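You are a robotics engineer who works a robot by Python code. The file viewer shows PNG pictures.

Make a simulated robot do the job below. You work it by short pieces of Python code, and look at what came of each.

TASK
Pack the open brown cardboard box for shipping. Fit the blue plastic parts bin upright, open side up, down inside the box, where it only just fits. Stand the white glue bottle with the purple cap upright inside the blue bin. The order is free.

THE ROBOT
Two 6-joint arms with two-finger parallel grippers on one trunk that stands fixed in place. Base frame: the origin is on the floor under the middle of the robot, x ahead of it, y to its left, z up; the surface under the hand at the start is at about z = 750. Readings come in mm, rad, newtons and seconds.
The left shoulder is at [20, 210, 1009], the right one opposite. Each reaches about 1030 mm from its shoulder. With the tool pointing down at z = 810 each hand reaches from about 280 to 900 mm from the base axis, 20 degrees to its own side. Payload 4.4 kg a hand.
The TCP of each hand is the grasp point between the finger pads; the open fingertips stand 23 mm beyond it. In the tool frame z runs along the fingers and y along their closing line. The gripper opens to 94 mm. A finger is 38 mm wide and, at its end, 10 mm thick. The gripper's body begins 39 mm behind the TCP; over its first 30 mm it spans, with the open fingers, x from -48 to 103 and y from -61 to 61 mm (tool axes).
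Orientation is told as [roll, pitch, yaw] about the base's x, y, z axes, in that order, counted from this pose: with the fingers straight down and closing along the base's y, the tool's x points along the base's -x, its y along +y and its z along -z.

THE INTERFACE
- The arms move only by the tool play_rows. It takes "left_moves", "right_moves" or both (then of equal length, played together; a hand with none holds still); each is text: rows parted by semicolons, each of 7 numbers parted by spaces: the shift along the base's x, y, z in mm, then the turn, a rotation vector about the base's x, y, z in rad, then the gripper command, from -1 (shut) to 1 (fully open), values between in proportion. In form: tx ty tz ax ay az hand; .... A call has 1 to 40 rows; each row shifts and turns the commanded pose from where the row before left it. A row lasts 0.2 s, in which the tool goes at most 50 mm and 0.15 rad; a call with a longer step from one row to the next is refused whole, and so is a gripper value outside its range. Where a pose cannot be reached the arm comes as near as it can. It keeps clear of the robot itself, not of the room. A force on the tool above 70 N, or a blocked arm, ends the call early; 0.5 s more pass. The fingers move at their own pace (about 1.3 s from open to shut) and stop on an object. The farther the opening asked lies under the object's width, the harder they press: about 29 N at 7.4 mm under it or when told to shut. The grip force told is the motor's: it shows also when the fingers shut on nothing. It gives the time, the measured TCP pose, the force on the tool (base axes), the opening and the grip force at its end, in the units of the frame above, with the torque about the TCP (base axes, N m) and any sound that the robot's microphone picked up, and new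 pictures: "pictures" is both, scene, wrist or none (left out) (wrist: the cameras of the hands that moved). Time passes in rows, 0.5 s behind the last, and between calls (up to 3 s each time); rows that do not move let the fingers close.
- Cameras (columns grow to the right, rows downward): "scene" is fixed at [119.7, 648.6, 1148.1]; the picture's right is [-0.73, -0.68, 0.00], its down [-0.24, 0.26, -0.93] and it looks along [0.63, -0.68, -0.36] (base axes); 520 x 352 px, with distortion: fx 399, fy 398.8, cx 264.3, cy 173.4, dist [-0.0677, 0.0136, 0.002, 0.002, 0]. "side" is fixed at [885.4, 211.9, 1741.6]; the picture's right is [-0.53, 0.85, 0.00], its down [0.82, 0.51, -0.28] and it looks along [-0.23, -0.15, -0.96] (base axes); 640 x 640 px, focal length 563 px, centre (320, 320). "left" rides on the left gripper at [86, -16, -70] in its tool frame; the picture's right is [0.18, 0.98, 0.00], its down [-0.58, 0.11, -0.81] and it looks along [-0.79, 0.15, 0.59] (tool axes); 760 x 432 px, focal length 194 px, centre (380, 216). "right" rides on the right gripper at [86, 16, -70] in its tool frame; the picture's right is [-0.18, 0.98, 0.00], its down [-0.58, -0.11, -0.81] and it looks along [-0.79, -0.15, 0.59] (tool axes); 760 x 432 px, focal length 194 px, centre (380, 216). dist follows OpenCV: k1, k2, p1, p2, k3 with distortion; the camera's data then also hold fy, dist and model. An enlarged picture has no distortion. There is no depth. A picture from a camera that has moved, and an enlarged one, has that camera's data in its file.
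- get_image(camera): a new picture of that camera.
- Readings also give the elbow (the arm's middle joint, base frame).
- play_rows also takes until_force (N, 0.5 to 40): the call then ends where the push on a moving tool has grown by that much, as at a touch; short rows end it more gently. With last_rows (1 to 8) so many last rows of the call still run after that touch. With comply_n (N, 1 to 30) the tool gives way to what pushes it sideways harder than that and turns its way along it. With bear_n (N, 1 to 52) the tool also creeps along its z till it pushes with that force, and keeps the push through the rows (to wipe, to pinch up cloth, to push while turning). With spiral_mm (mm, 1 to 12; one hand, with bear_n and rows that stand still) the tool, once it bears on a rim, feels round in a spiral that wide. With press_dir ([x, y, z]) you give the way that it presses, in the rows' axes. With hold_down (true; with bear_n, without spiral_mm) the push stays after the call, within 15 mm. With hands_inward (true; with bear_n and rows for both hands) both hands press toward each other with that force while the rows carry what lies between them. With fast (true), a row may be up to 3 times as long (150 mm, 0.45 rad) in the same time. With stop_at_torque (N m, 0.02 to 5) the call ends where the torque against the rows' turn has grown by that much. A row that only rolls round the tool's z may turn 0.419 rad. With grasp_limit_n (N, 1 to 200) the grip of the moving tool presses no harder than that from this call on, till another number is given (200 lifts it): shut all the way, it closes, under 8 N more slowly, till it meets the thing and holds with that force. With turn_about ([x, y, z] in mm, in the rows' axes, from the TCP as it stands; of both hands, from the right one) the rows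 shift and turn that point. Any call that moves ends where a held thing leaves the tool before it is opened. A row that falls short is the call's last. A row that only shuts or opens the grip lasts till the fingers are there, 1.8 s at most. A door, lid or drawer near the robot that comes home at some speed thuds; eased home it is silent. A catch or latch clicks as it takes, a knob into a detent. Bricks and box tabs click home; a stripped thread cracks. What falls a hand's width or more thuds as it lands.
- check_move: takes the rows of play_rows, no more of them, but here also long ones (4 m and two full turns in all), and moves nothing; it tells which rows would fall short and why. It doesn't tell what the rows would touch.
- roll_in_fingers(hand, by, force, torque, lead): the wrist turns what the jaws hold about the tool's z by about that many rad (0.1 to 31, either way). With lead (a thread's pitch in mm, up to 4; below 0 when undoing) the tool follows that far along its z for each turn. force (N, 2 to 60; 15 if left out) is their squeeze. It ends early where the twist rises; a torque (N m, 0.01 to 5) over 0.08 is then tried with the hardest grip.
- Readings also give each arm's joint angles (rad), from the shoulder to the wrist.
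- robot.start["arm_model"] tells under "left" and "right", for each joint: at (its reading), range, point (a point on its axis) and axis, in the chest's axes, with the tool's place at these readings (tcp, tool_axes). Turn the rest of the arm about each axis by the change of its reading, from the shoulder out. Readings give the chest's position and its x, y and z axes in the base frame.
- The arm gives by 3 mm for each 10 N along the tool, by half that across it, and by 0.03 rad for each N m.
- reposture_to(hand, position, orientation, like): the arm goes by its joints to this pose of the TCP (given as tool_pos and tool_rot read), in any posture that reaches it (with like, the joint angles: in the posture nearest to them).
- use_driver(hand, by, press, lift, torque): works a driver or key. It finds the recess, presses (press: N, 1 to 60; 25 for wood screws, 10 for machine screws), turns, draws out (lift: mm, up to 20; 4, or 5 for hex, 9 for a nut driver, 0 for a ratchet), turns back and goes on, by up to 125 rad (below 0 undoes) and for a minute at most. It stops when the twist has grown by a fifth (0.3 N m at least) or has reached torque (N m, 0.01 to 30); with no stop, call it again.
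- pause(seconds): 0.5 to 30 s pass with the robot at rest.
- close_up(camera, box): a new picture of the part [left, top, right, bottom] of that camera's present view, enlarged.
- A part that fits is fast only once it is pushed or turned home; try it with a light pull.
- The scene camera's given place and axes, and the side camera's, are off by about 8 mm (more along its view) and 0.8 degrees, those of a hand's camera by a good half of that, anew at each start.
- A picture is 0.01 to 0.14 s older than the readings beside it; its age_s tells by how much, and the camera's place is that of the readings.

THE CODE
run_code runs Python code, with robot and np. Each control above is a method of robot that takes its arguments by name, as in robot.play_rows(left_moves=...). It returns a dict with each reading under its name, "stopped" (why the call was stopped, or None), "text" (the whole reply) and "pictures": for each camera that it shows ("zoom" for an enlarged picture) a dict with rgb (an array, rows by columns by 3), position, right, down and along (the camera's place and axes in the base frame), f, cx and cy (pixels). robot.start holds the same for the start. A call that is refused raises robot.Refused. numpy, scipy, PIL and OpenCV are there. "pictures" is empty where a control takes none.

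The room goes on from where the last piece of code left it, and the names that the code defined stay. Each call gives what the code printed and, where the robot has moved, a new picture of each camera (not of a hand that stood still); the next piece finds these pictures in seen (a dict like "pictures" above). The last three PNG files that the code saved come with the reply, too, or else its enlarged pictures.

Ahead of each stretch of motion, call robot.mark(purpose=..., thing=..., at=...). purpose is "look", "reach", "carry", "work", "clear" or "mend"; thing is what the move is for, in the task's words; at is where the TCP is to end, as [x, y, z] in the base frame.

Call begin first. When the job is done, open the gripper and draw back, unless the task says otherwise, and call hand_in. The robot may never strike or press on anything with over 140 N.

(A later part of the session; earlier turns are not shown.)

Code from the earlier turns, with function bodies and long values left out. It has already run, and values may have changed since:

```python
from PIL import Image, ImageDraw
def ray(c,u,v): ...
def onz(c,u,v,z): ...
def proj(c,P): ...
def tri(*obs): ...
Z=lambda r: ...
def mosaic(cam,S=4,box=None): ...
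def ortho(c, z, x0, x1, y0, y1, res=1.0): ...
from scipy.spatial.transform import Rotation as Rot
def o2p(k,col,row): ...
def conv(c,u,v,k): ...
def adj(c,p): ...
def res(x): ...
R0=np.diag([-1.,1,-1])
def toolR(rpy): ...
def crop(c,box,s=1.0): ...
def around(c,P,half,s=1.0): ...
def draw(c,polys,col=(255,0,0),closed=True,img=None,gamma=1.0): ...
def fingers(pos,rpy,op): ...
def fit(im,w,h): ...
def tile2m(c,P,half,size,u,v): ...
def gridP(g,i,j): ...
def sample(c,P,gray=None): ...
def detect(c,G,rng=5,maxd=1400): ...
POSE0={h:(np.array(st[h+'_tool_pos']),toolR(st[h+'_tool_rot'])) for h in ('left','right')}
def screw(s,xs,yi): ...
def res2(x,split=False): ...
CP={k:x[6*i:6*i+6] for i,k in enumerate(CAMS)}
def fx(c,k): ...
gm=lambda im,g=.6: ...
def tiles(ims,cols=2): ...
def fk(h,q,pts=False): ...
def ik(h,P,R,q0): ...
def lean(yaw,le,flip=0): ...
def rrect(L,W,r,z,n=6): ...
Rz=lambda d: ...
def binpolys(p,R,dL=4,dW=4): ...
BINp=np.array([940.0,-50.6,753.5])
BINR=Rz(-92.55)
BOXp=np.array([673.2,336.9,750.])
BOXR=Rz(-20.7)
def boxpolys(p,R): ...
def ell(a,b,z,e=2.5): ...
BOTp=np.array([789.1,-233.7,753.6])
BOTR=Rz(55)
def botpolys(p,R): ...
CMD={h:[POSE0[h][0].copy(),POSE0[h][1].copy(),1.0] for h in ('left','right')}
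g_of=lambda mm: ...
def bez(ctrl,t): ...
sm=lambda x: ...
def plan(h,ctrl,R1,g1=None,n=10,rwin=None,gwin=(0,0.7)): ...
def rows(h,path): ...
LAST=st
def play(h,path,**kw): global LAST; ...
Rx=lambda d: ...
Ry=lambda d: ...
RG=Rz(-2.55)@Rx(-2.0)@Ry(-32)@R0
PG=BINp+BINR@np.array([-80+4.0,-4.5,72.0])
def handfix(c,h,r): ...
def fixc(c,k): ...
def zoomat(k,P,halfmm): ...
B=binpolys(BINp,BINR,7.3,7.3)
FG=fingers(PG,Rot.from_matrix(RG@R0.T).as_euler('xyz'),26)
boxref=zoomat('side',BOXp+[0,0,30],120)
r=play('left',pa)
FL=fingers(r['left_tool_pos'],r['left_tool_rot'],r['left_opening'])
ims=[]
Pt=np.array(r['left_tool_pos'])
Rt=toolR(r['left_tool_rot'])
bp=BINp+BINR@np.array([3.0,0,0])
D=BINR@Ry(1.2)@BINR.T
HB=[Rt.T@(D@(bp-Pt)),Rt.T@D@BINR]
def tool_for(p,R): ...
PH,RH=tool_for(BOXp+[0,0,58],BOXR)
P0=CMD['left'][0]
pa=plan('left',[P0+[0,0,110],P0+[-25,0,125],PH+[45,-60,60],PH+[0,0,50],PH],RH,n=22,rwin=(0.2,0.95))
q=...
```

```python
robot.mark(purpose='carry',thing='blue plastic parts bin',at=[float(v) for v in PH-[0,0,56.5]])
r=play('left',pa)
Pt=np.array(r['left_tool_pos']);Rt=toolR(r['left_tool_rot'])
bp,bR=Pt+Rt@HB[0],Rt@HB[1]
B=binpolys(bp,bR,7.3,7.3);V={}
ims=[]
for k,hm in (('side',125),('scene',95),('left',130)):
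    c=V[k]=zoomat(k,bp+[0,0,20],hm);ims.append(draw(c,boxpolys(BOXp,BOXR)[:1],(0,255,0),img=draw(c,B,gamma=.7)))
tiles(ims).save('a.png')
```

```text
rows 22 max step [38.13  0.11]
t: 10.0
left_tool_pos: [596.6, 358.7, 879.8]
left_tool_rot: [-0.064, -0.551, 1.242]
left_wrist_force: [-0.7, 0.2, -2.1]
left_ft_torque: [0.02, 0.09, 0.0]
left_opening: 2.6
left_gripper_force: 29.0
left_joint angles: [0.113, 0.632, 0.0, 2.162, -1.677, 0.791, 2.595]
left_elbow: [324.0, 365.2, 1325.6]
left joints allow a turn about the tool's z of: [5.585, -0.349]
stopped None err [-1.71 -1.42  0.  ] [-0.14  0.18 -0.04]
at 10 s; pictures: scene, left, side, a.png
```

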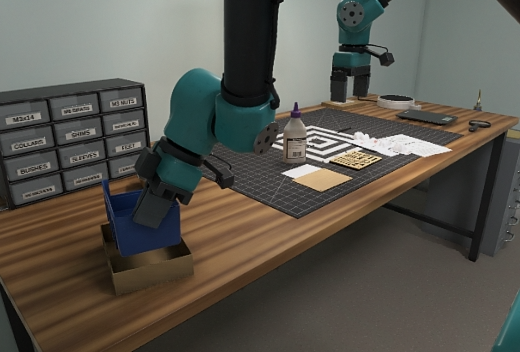

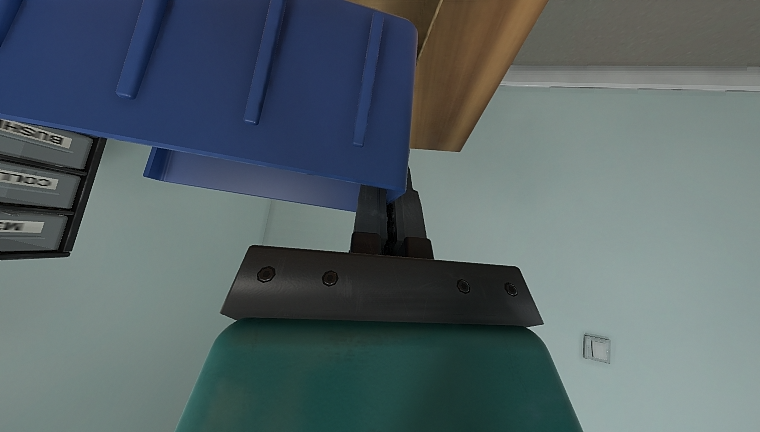

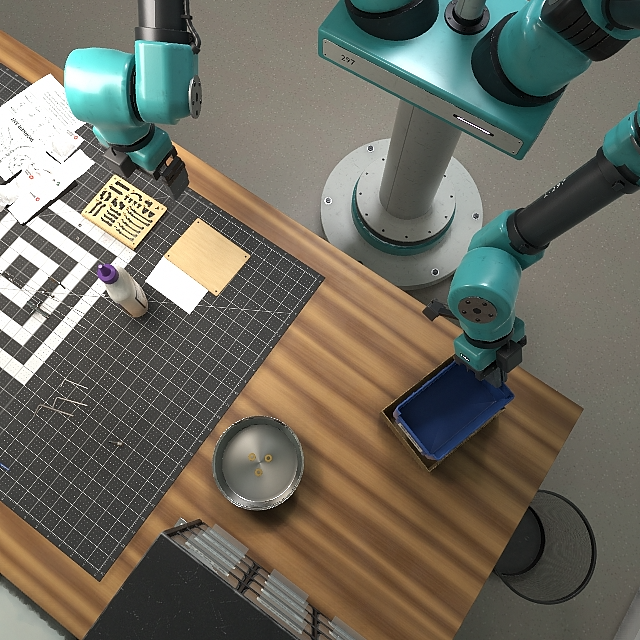

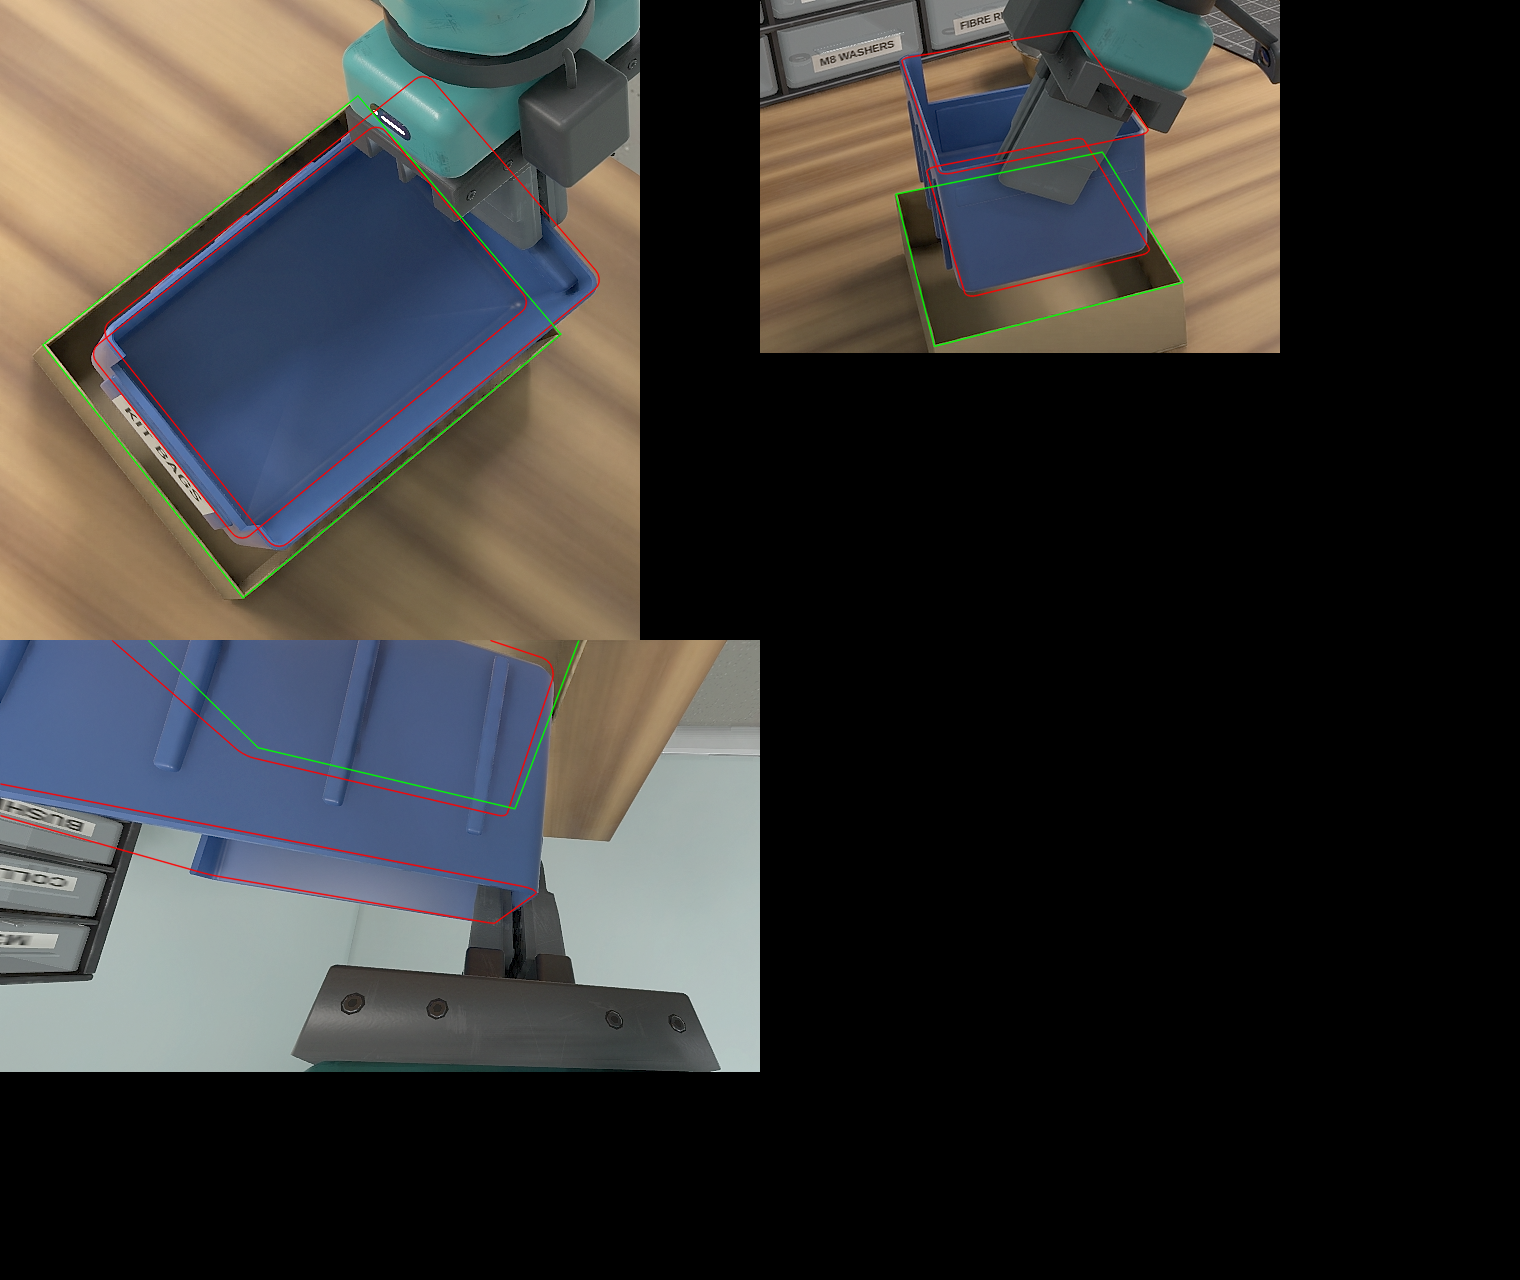

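```python
print(bp,np.degrees(Rot.from_matrix(BOXR.T@bR).as_rotvec()))
ms=fixc(mosaic('side',6,[370,335,530,485]),'side');mc=fixc(mosaic('scene',6,[85,155,215,305]),'scene')
Image.fromarray(draw(ms,B,gamma=.6)).save('a.png');Image.fromarray(draw(mc,B,gamma=.6)).save('b.png')
c=zoomat('right',bp+[0,0,20],120);Image.fromarray(draw(c,B,gamma=.6)).save('c.png')
```

```text
[671.25 335.26 807.82] [-0.2   0.12 -0.04]
Traceback (most recent call last):
  File "code17", line 5, in <module>
    c=zoomat('right',bp+[0,0,20],120);Image.fromarray(draw(c,B,gamma=.6)).save('c.png')
  File "code13", line 11, in zoomat
    return fixc(Z(robot.close_up(camera=k,box=[int(max(0,u-hp)),int(max(0,v-hp)),int(min(W,u+hp)),int(min(H,v+hp))])),k)
                  ~~~~~~~~~~~~~~^^^^^^^^^^^^^^^^^^^^^^^^^^^^^^^^^^^^^^^^^^^^^^^^^^^^^^^^^^^^^^^^^^^^^^^^^^^^^^^^^^^^
Refused: 914 is not a number from 0 to 760
at 10 s; pictures: a.png, b.png
```

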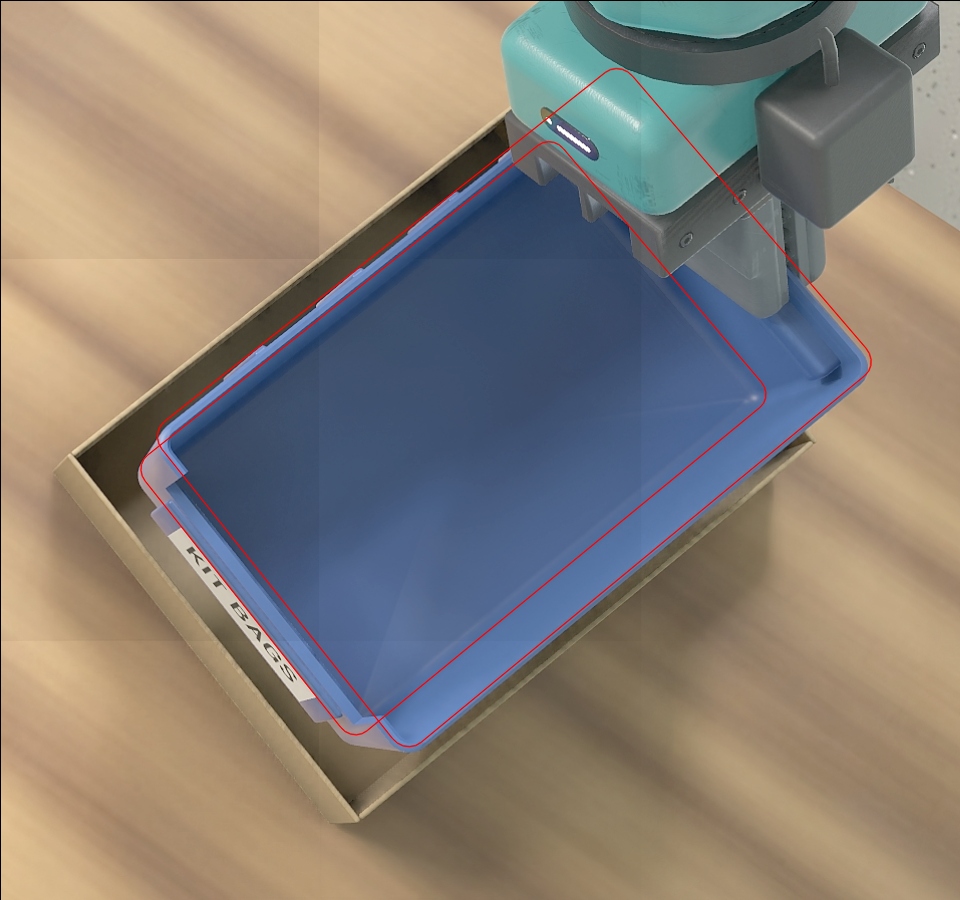

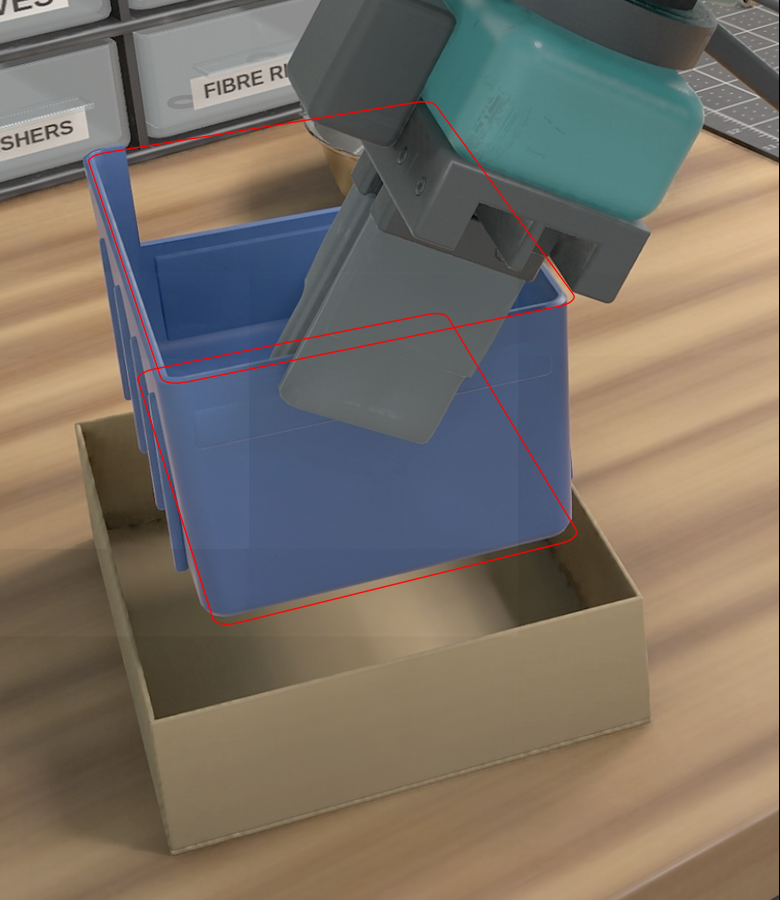

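```python
for uv in ((151,515),(315,722)): print('label holder in box axes',BOXR.T@(onz(ms,*uv,816)-BOXp))
P0=CMD['left'][0].copy();Rn=BOXR@Rx(0.15)@Ry(0.15)@BOXR.T@CMD['left'][1]
d=np.array([-0.5,1.6,0])
pa=[];z=0
for i,dz in enumerate([4,5,5,5,5,5,5,5,5,4,3,2.5,1.5,1.2,1,1,1,1]):
    z+=dz;pa.append([P0+d*min(1,(i+1)/2)-[0,0,z],Rn,-1.0])
r=play('left',pa,until_force=4)
Pt=np.array(r['left_tool_pos']);Rt=toolR(r['left_tool_rot'])
bp,bR=Pt+Rt@HB[0],Rt@HB[1];print(bp)
B=binpolys(bp,bR,7.3,7.3)
ims=[]
for k,hm in (('side',125),('scene',85),('left',130)):
    c=V[k]=zoomat(k,bp+[0,0,30],hm);ims.append(draw(c,boxpolys(BOXp,BOXR)[:1],(0,255,0),img=draw(c,B[:1],gamma=.7)))
tiles(ims).save('a.png')
```

```text
label holder in box axes [ 81.08 -35.54  66.  ]
label holder in box axes [81.16 33.17 66.  ]
rows 18 max step [5.07 0.  ]
t: 13.9
left_tool_pos: [595.7, 361.2, 824.6]
left_tool_rot: [-0.064, -0.555, 1.243]
left_wrist_force: [-0.3, 0.6, 0.6]
left_ft_torque: [0.12, 0.08, -0.03]
left_opening: 2.6
left_gripper_force: 29.0
left_joint angles: [0.173, 0.73, 0.0, 2.157, -1.831, 0.792, 2.731]
left_elbow: [356.8, 377.9, 1291.8]
left joints allow a turn about the tool's z of: [5.585, -0.175]
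stopped in row 17 (left hand): the force on the tool changed by as much as was asked; the commanded pose now lies on the row's line, as far along as the tool got
stopped stopped in row 17 (left hand): the force on the tool changed by as much as was asked; the commanded pose now lies on the row's line, as far along as the tool got err [-2.11 -0.52  5.  ] [-0.12  0.02  0.02]
[670.46 338.1  752.63]
at 14 s; pictures: scene, left, side, a.png
```

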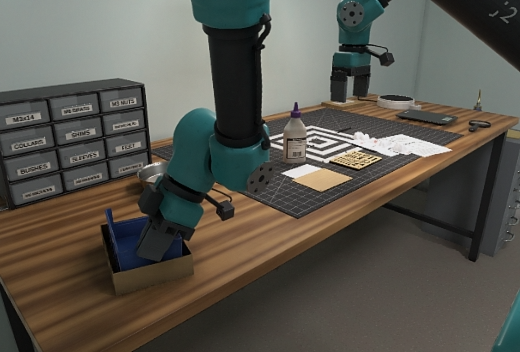

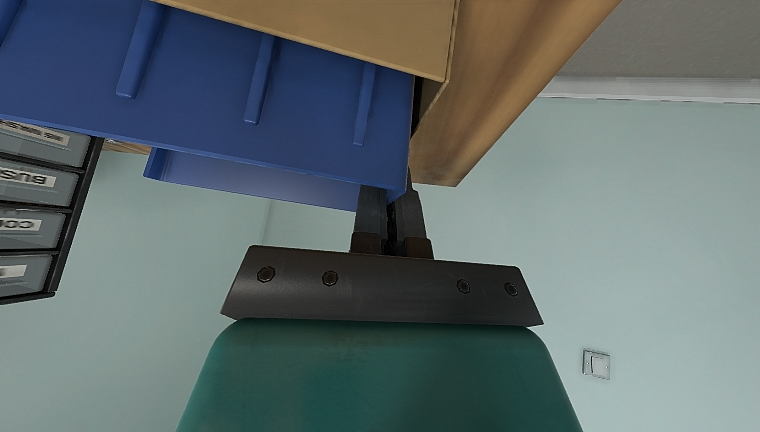

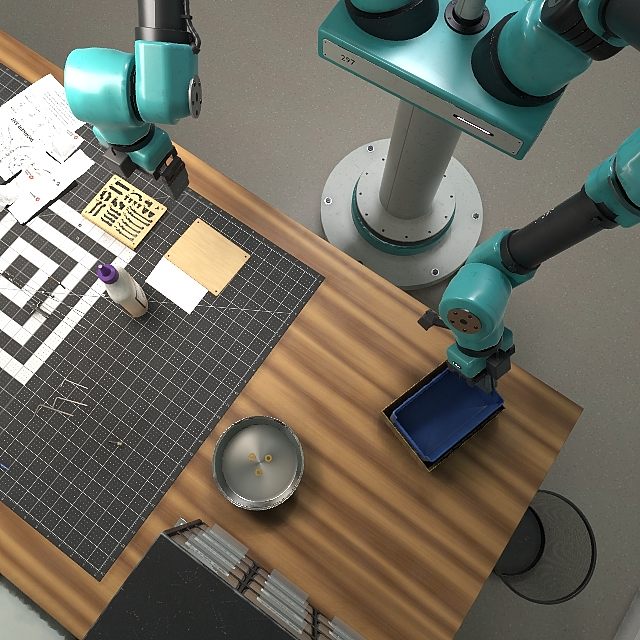

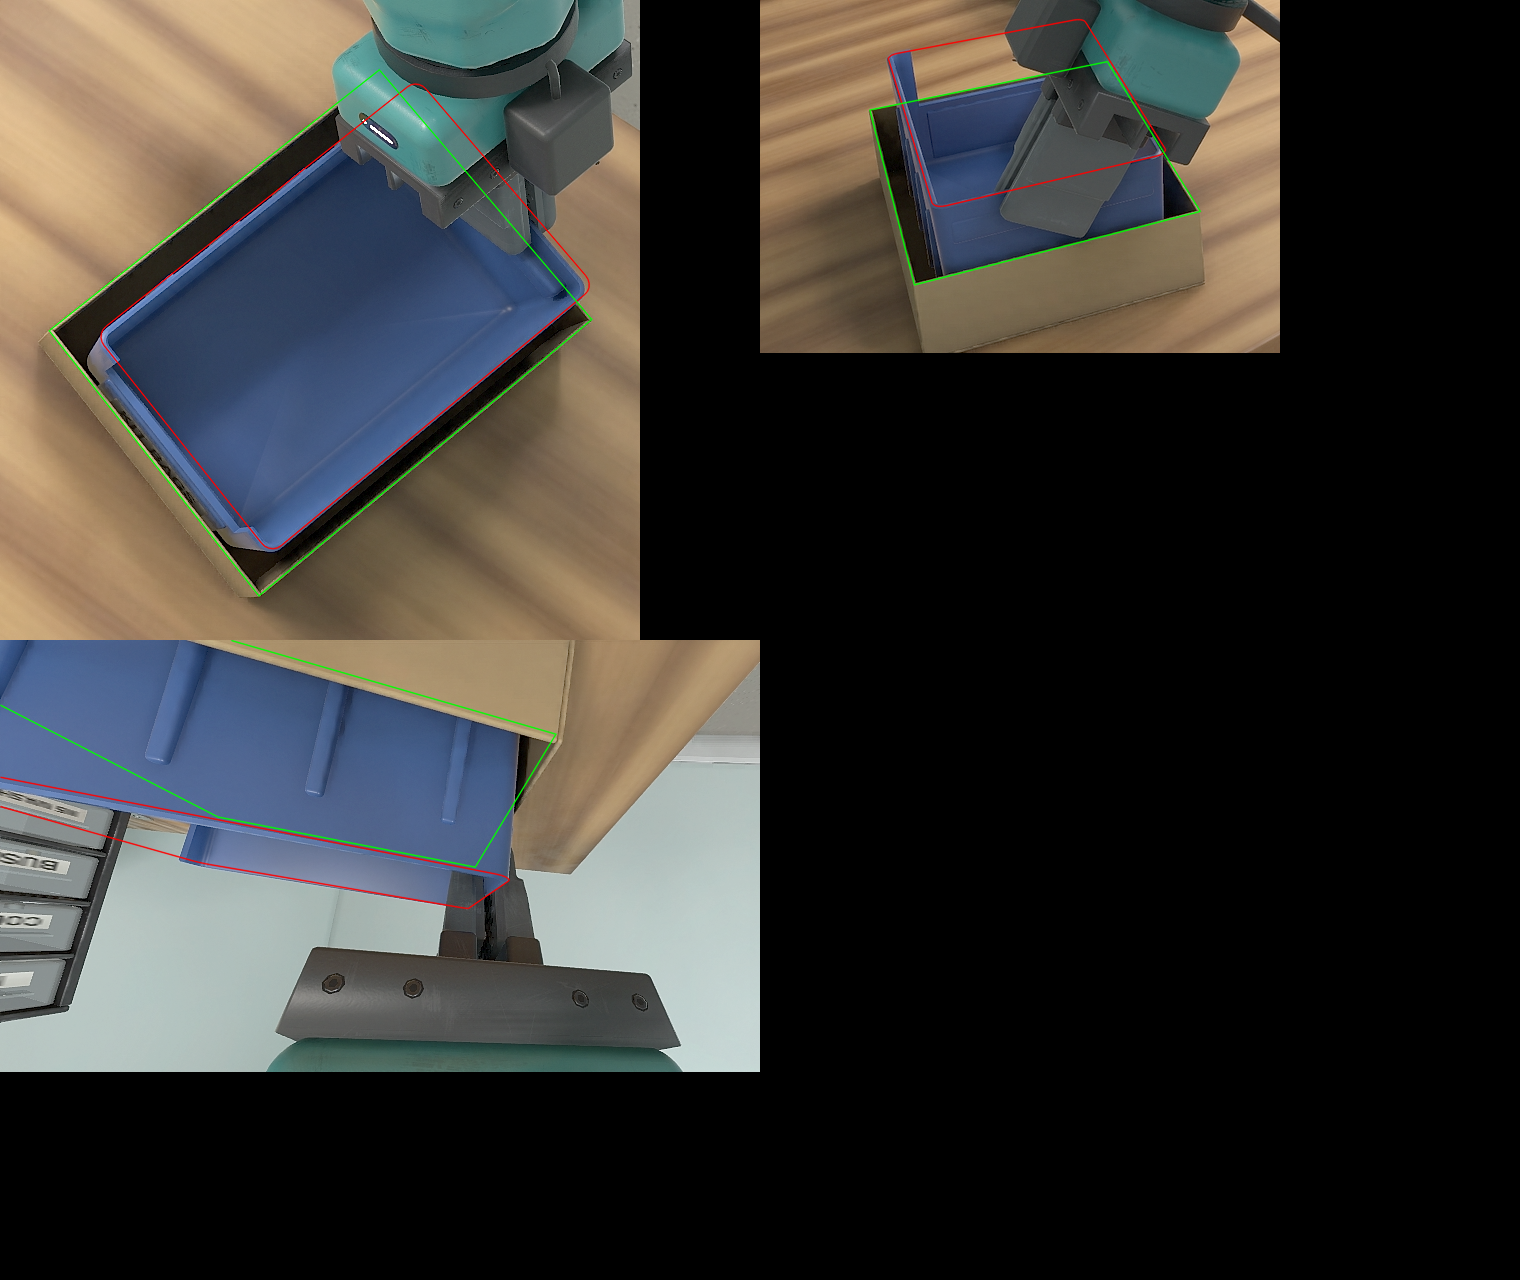

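```python
CMD['left'][0][2]=824.4
P0=CMD['left'][0].copy();PK=np.array([570,535,985.])
robot.mark(purpose='clear',thing='blue plastic parts bin',at=[float(v) for v in PK])
CMD['left'][2]=g_of(28)
pa=[[P0,CMD['left'][1],g_of(28)]]+plan('left',[P0+[-8,-8,110],P0+[-10,20,160],PK],lean(35,10),g_of(28),n=13,rwin=(0.3,1))
print(robot.check_move(left_moves=rows('left',pa))['text'])
r=play('left',pa)
ms=fixc(mosaic('side',6,[370,335,530,485]),'side');mc=fixc(mosaic('scene',6,[85,155,215,305]),'scene')
bp=np.array([671.8,338.2,752.5]);B=binpolys(bp,BOXR,7.3,7.3)
tiles([draw(c,boxpolys(BOXp,BOXR)[:1],(0,255,0),img=draw(c,B[:1],gamma=.7)) for c in (ms,mc)]).save('a.png')
```

```text
rows 14 max step [32.69  0.12]
every row is in reach
rows 14 max step [32.69  0.12]
t: 17.6
left_tool_pos: [570.4, 533.6, 984.9]
left_tool_rot: [-0.003, -0.176, 0.612]
left_wrist_force: [0.8, 0.0, 0.4]
left_ft_torque: [0.03, 0.01, 0.02]
left_opening: 27.7
left_gripper_force: 0.0
left_joint angles: [0.321, 0.424, 0.0, 1.803, -0.593, 0.709, 0.682]
left_elbow: [238.0, 416.3, 1365.2]
left joints allow a turn about the tool's z of: [3.665, -2.269]
stopped None err [ 0.4 -1.4 -0.1] [-0.09 -0.17  0.04]
at 18 s; pictures: scene, left, side, a.png
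```

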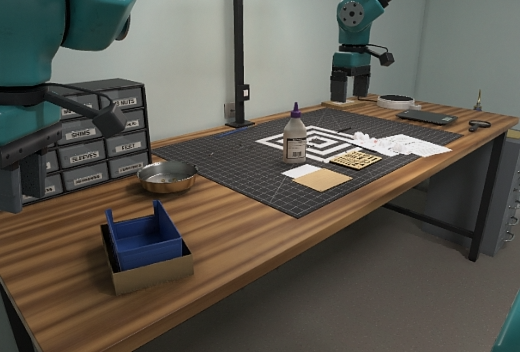

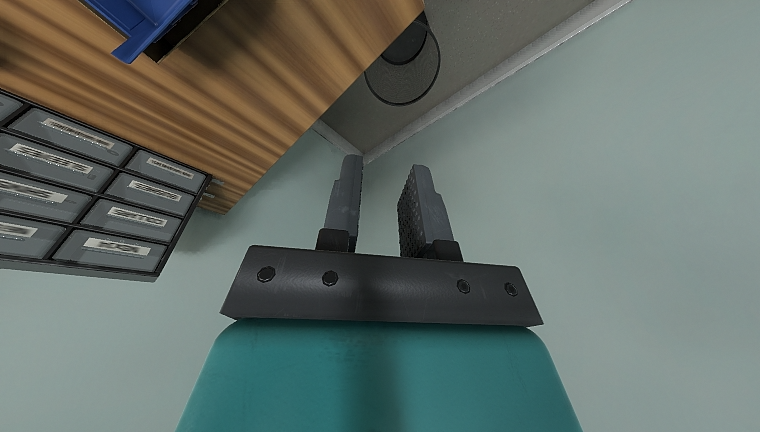

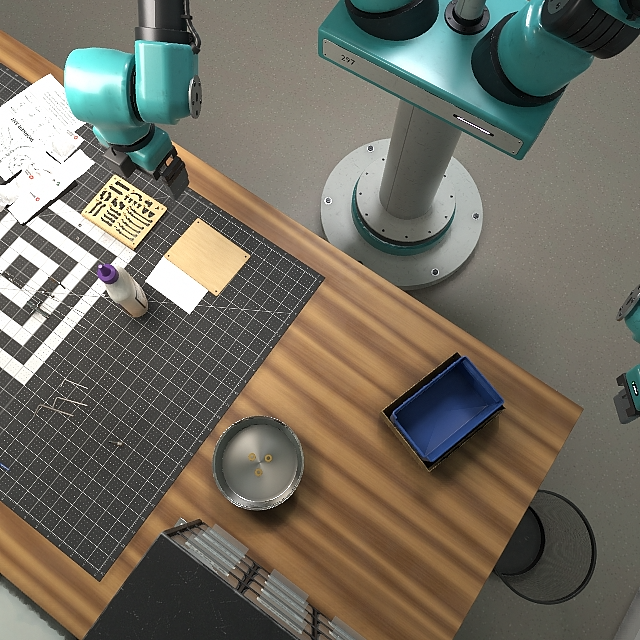

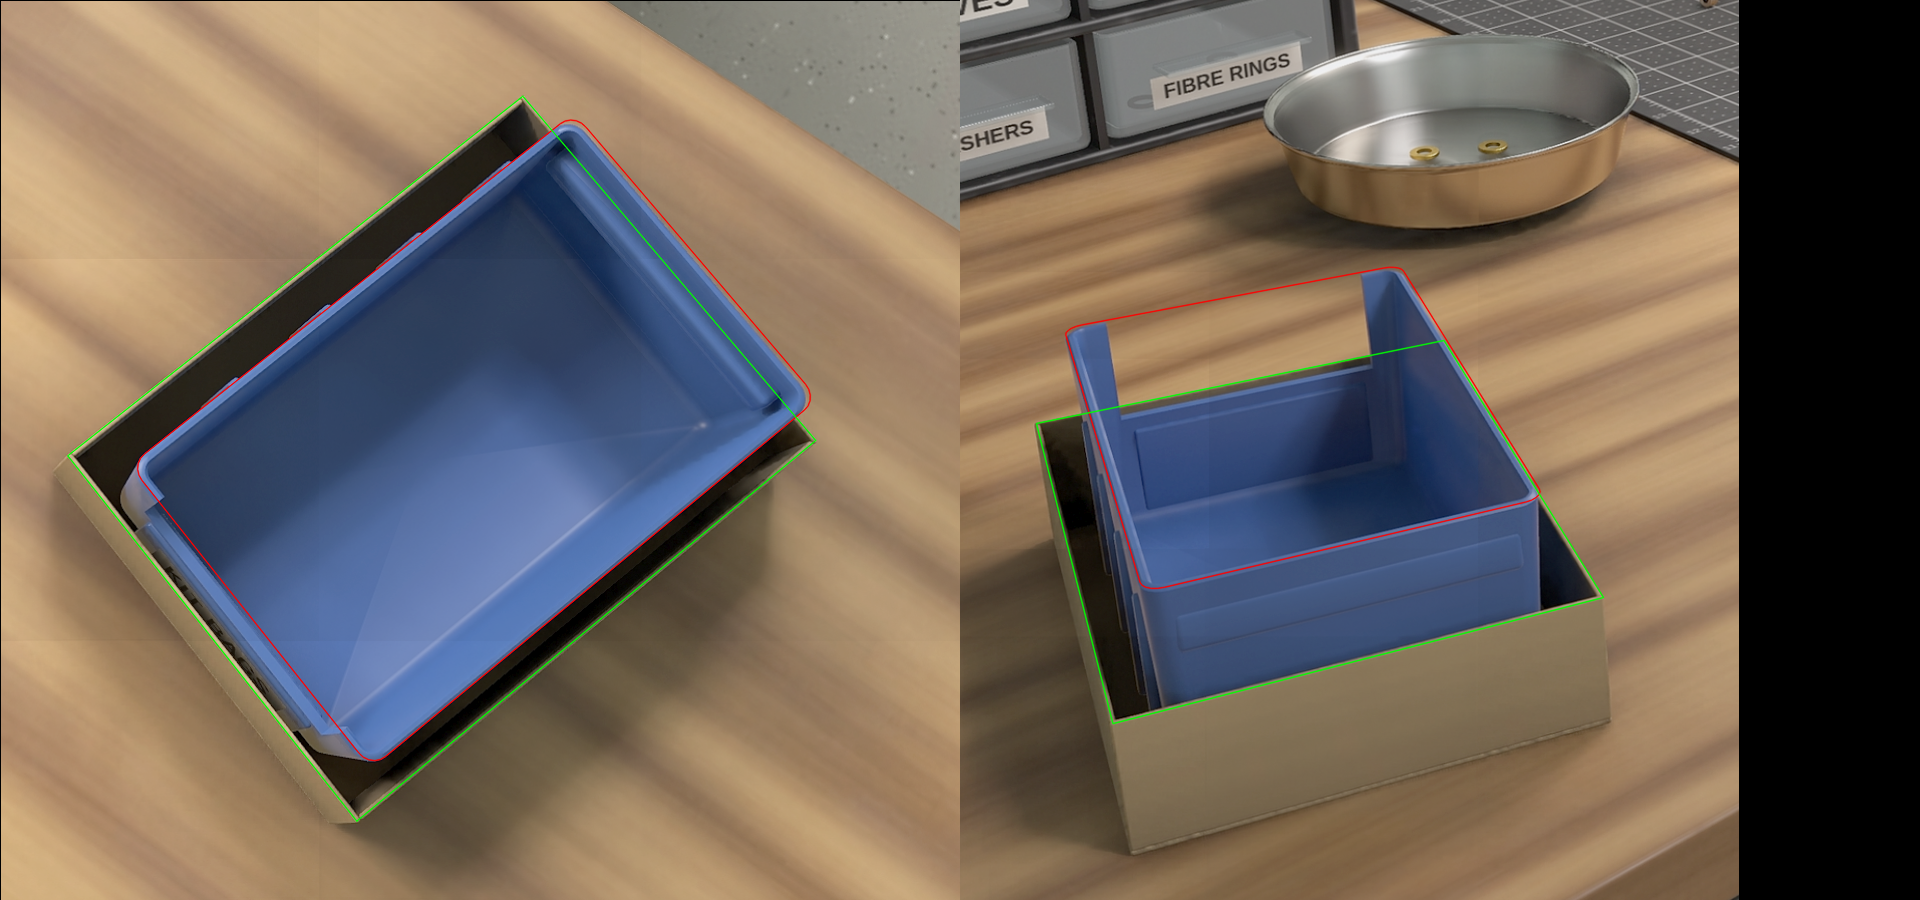

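```python
PB=BOTp+[0,0,151];RB=lean(30,22);dB=np.array([np.cos(np.radians(30)),np.sin(np.radians(30)),0])
pa=plan('right',[PB-85*dB+[0,0,75],PB-35*dB+[0,0,45],PB],RB,g_of(62),n=10,rwin=(0,0.85))
PP=np.array([672.8,337.8,752+3+151]);RP=lean(45,22)
sav=list(CMD['right']);CMD['right']=[PB,RB,-1.0]
pb=plan('right',[PB+[0,0,150],PB+[-20,90,150],PP+[25,-130,170],PP+[0,0,160],PP+[0,0,85]],RP,n=25,rwin=(0.15,0.9));CMD['right']=sav
q=np.array(LAST['right_joint angles'])
for P,R,g in pa:
    q,e=ik('right',P,R,q);print(P.round(0),'nozzle in tool',(R.T@(BOTp+[0,0,175]-P)).round(0),q,round(e,1))
for P,R,g in pb+[[PP,RP,-1]]:
    q,e=ik('right',P,R,q);print(P.round(0),'bottom %.0f'%(P[2]-151),q,round(e,1))
print(robot.check_move(right_moves=rows('right',pa+pb+[[PP+[0,0,42],RP,-1],[PP,RP,-1]]))['text'])
B=botpolys(BOTp,BOTR);FG=fingers(PB,Rot.from_matrix(RB@R0.T).as_euler('xyz'),29)
tiles([draw(c,FG,(0,255,0),img=draw(c,B,gamma=.7)) for c in (zoomat('side',BOTp+[0,0,120],60),zoomat('scene',BOTp+[0,0,135],50))]).save('a.png')
```

```text
[ 633. -245.  980.] nozzle in tool [-155.    8.   53.] [-0.13  0.59  0.    1.77 -0.46  0.87  0.42] 0.0
[ 647. -249.  979.] nozzle in tool [-140.    5.   58.] [-0.12  0.61  0.    1.74 -0.46  0.84  0.36] 0.0
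[ 668. -255.  977.] nozzle in tool [-117.    2.   62.] [-0.1   0.63  0.    1.7  -0.46  0.8   0.25] 0.0
[ 693. -259.  973.] nozzle in tool [-90.   0.  61.] [-0.08  0.66  0.    1.64 -0.44  0.75  0.13] 0.0
[ 720. -259.  964.] nozzle in tool [-63.   0.  52.] [-0.07  0.7   0.    1.58 -0.41  0.69 -0.  ] 0.0
[ 745. -254.  950.] nozzle in tool [-40.   0.  35.] [-0.06  0.75  0.    1.52 -0.37  0.64 -0.13] 0.0
[ 764. -247.  935.] nozzle in tool [-24.   0.  16.] [-0.05  0.79  0.    1.47 -0.33  0.6  -0.24] 0.0
[ 778. -240.  920.] nozzle in tool [-15.  -0.  -3.] [-0.05  0.84  0.    1.43 -0.3   0.57 -0.3 ] 0.0
[ 786. -235.  909.] nozzle in tool [-11.  -0. -17.] [-0.05  0.87  0.    1.4  -0.3   0.57 -0.31] 0.0
[ 789. -234.  905.] nozzle in tool [ -9.   0. -22.] [-0.05  0.88  0.    1.39 -0.3   0.57 -0.31] 0.0
[ 789. -234.  908.] bottom 757 [-0.05  0.87  0.    1.39 -0.3   0.57 -0.31] 0.0
[ 789. -233.  917.] bottom 766 [-0.05  0.86  0.    1.38 -0.29  0.59 -0.31] 0.0
[ 789. -232.  932.] bottom 781 [-0.06  0.85  0.    1.38 -0.29  0.61 -0.31] 0.0
[ 788. -228.  951.] bottom 800 [-0.08  0.83  0.    1.37 -0.28  0.64 -0.3 ] 0.0
[ 786. -219.  974.] bottom 823 [-0.1   0.8   0.    1.36 -0.28  0.68 -0.29] 0.0
[ 782. -202.  996.] bottom 845 [-0.13  0.78  0.    1.36 -0.28  0.7  -0.27] 0.0
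[ 777. -176. 1014.] bottom 863 [-0.18  0.77  0.    1.37 -0.29  0.72 -0.23] 0.0
[ 770. -145. 1028.] bottom 877 [-0.22  0.76  0.    1.38 -0.3   0.73 -0.19] 0.0
[ 763. -110. 1038.] bottom 887 [-0.28  0.76  0.    1.39 -0.31  0.74 -0.15] 0.0
[ 755.  -73. 1045.] bottom 894 [-0.33  0.77  0.    1.4  -0.33  0.74 -0.1 ] 0.0
[ 747.  -34. 1050.] bottom 899 [-0.38  0.78  0.    1.4  -0.33  0.75 -0.06] 0.0
[ 739.    7. 1054.] bottom 903 [-0.44  0.8   0.    1.38 -0.34  0.75 -0.02] 0.0
[ 731.   47. 1057.] bottom 906 [-0.49  0.82  0.    1.36 -0.34  0.76  0.01] 0.0
[ 723.   87. 1058.] bottom 907 [-0.54  0.86  0.    1.33 -0.34  0.78  0.04] 0.0
[ 715.  127. 1059.] bottom 908 [-0.59  0.89  0.    1.29 -0.34  0.79  0.06] 0.0
[ 707.  165. 1058.] bottom 907 [-0.63  0.93  0.    1.25 -0.34  0.81  0.08] 0.0
[ 700.  201. 1056.] bottom 905 [-0.67  0.98  0.    1.19 -0.33  0.83  0.1 ] 0.0
[ 693.  235. 1052.] bottom 901 [-0.71  1.02  0.    1.13 -0.32  0.85  0.11] 0.0
[ 687.  266. 1047.] bottom 896 [-0.74  1.07  0.    1.07 -0.32  0.87  0.12] 0.0
[ 682.  293. 1040.] bottom 889 [-0.76  1.11  0.    1.01 -0.31  0.89  0.12] 0.0
[ 677.  315. 1029.] bottom 878 [-0.78  1.16  0.    0.96 -0.31  0.9   0.13] 0.0
[ 674.  330. 1017.] bottom 866 [-0.79  1.19  0.    0.93 -0.31  0.9   0.14] 0.0
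[ 673.  336. 1003.] bottom 852 [-0.8   1.21  0.    0.93 -0.31  0.88  0.15] 0.0
[673. 338. 994.] bottom 843 [-0.79  1.22  0.    0.94 -0.32  0.87  0.15] 0.0
[673. 338. 991.] bottom 840 [-0.79  1.22  0.    0.94 -0.32  0.86  0.15] 0.0
[673. 338. 906.] bottom 755 [-0.77  1.29  0.    1.03 -0.37  0.71  0.2 ] 0.0
rows 37 max step [43.    0.11]
every row is in reach
at 18 s; pictures: scene, side, a.png
```

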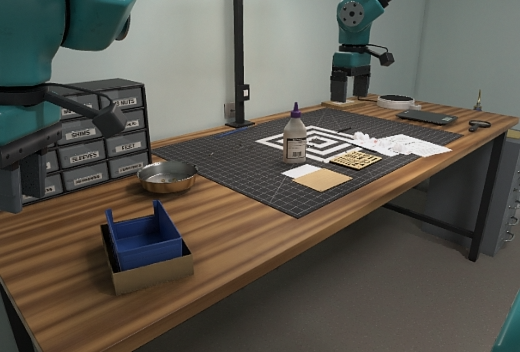

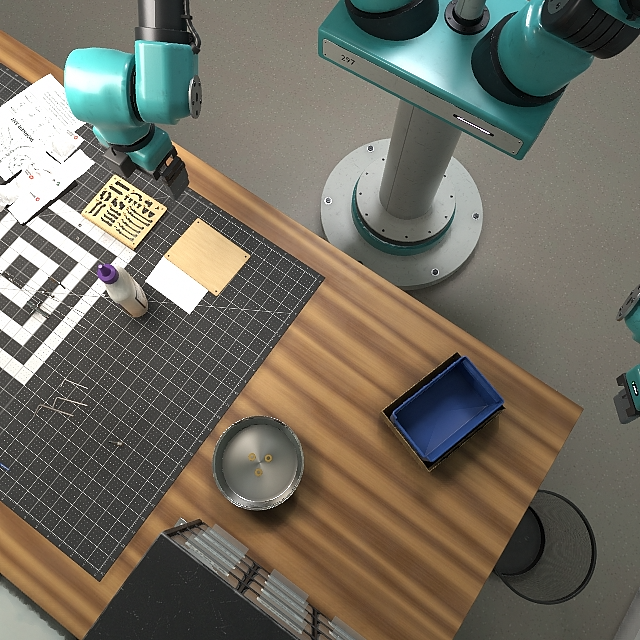

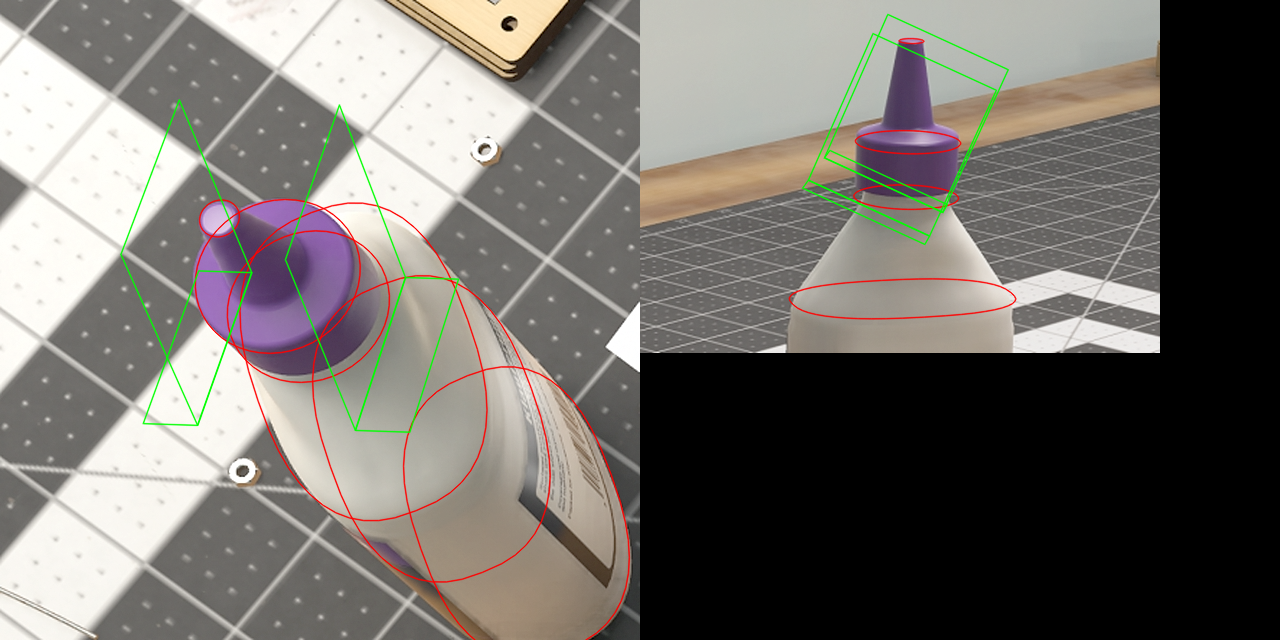

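```python
PB=BOTp+[0,0,153]
pa=plan('right',[PB-85*dB+[0,0,72],PB-35*dB+[0,0,45],PB],RB,g_of(58),n=10,rwin=(0,0.85))
pa+=[[PB,RB,-1.0]]
robot.mark(purpose='reach',thing='white glue bottle with the purple cap',at=[float(v) for v in PB])
r=play('right',pa)
FG=fingers(r['right_tool_pos'],r['right_tool_rot'],r['right_opening'])
tiles([draw(c,FG,(0,255,0),img=draw(c,B,gamma=.7)) for c in (zoomat('side',BOTp+[0,0,90],80),zoomat('scene',BOTp+[0,0,95],105),zoomat('right',BOTp+[0,0,130],70))]).save('a.png')
```

```text
rows 11 max step [28.14  0.11]
t: 20.6
right_tool_pos: [788.4, -234.6, 905.1]
right_tool_rot: [0.002, -0.385, 0.521]
right_wrist_force: [0.5, -1.0, 0.0]
right_ft_torque: [-0.07, 0.04, 0.01]
right_opening: 28.9
right_gripper_force: 29.0
right_joint angles: [-0.049, 0.876, 0.0, 1.391, -0.295, 0.569, -0.307]
right_elbow: [403.2, -284.6, 1267.7]
right joints allow a turn about the tool's z of: [3.316, -2.618]
stopped None err [-0.7 -0.9 -1.5] [ 0.12  0.   -0.11]
at 21 s; pictures: scene, right, side, a.png
```

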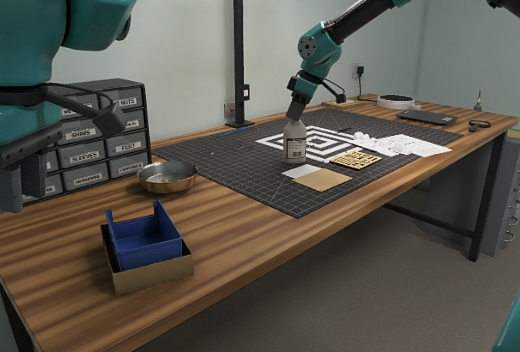

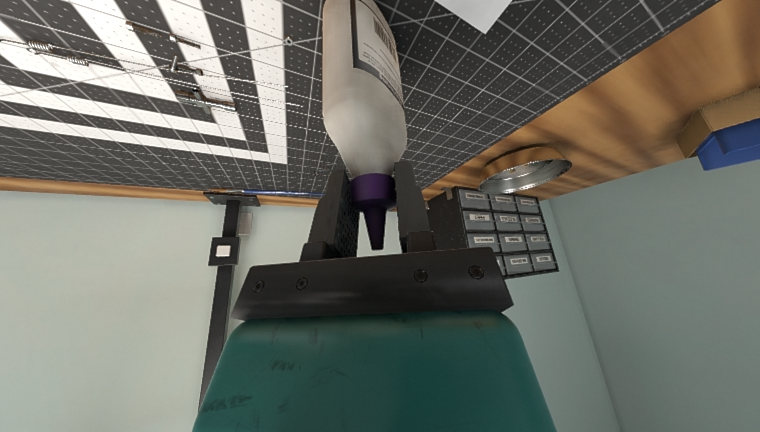

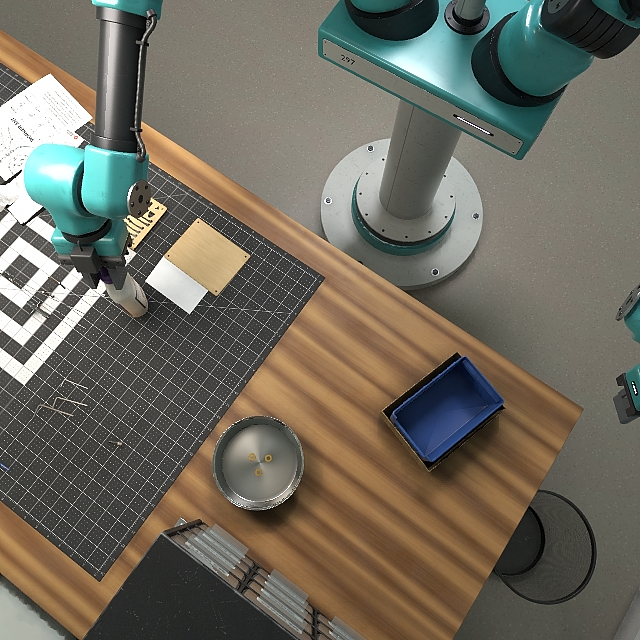

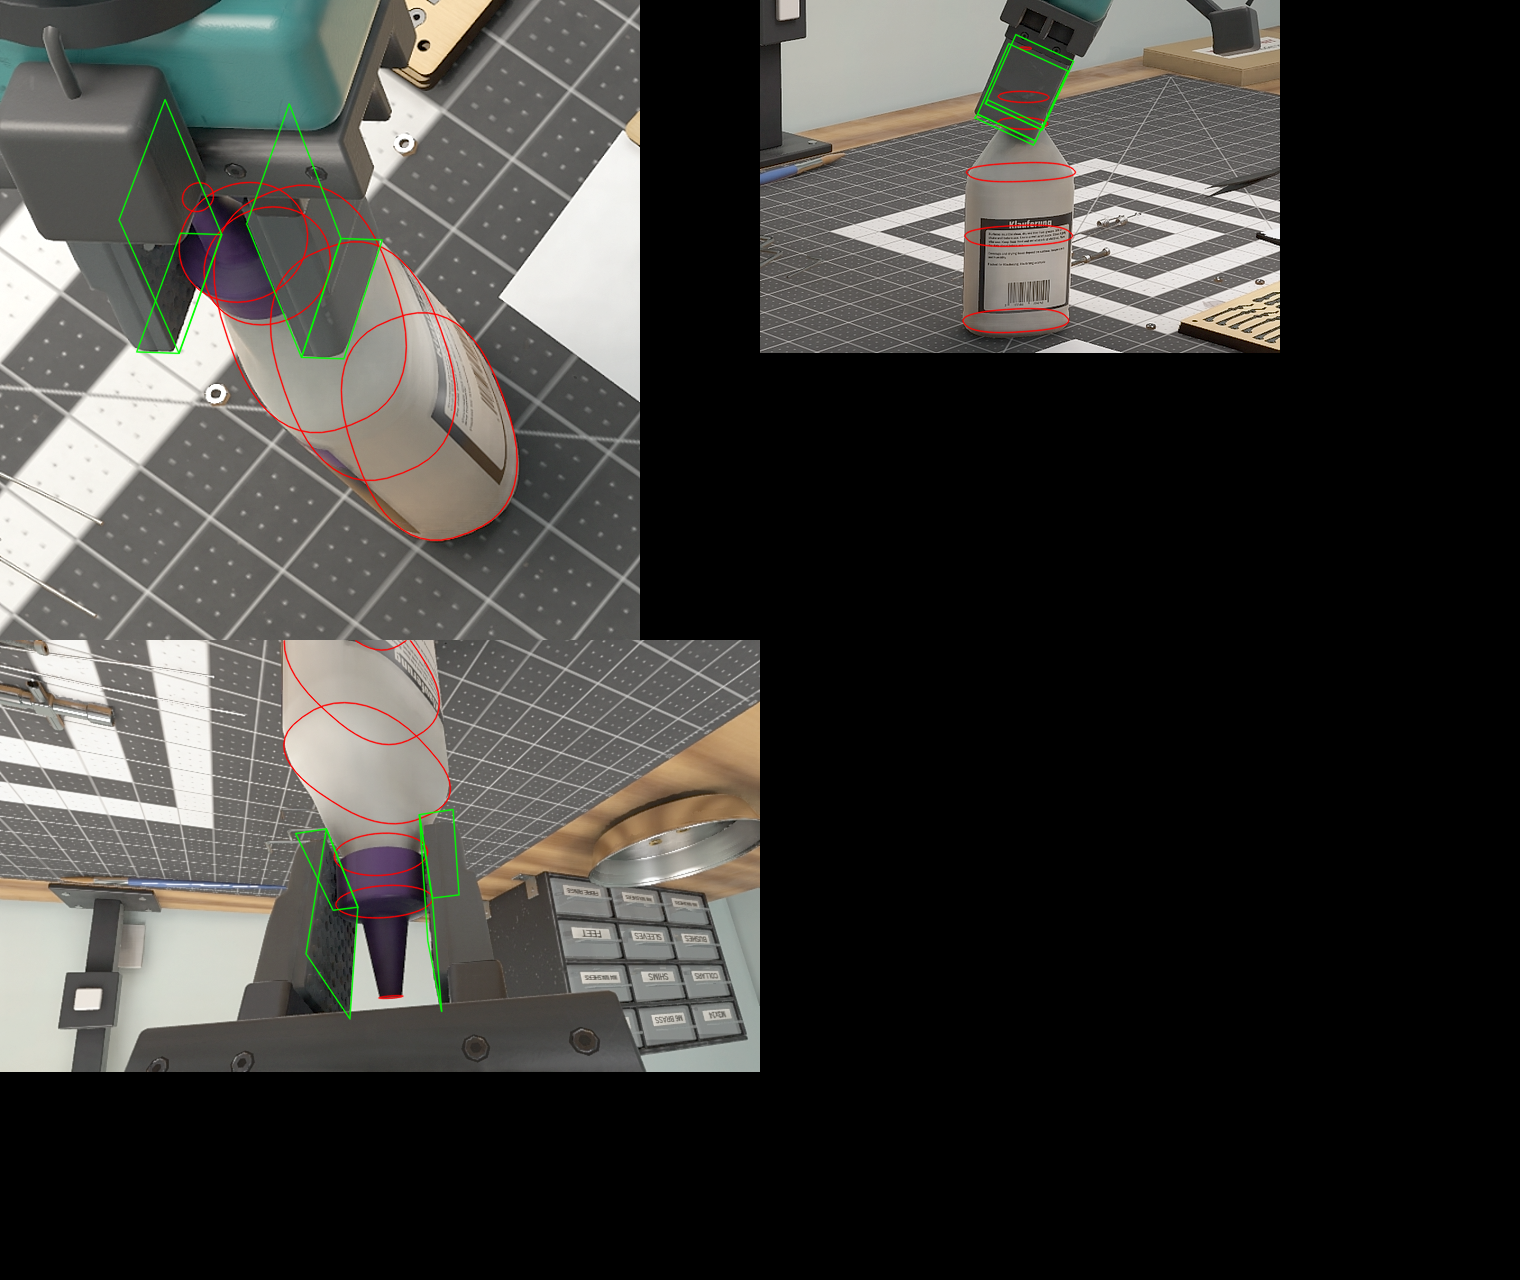

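```python
Pt=np.array(r['right_tool_pos']);Rt=toolR(r['right_tool_rot']);HT=[Rt.T@(BOTp-Pt),Rt.T@BOTR]
PP=np.array([672.8,337.8,752+3+153])
pb=plan('right',[PB+[0,0,110],PB+[-20,90,110],PP+[25,-130,135],PP+[0,0,135],PP+[0,0,85]],RP,n=24,rwin=(0.15,0.9))
print([(int(P[1]),int(P[2]-153)) for P,_,_ in pb])
robot.mark(purpose='carry',thing='white glue bottle with the purple cap',at=[float(v) for v in PP])
r=play('right',pb)
Pt=np.array(r['right_tool_pos']);Rt=toolR(r['right_tool_rot']);tp,tR=Pt+Rt@HT[0],Rt@HT[1];print(tp,tR[:,2])
B=botpolys(tp,tR)
tiles([draw(c,B,gamma=.7) for c in (zoomat('side',tp+[0,0,20],120),zoomat('scene',tp+[0,0,50],130),zoomat('right',tp+[0,0,110],90))]).save('a.png')
```

```text
[(-233, 756), (-233, 766), (-230, 781), (-222, 799), (-206, 817), (-182, 832), (-152, 843), (-119, 851), (-83, 858), (-45, 863), (-6, 867), (32, 871), (72, 873), (111, 875), (149, 877), (186, 877), (220, 876), (251, 875), (279, 872), (303, 867), (322, 861), (333, 851), (337, 843), (337, 840)]
rows 24 max step [40.58  0.02]
t: 25.7
right_tool_pos: [671.1, 337.0, 993.6]
right_tool_rot: [-0.003, -0.381, 0.785]
right_wrist_force: [0.7, 0.2, -2.4]
right_ft_torque: [-0.04, -0.03, 0.01]
right_opening: 28.9
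right_gripper_force: 29.2
right_joint angles: [-0.798, 1.218, 0.0, 0.946, -0.321, 0.866, 0.161]
right_elbow: [337.1, 54.5, 1233.7]
right joints allow a turn about the tool's z of: [2.793, -3.142]
stopped None err [-1.7 -0.8  0.6] [-0.23  0.01 -0.09]
[671.61 337.13 842.1 ] [-0.    0.01  1.  ]
at 26 s; pictures: scene, right, side, a.png
```

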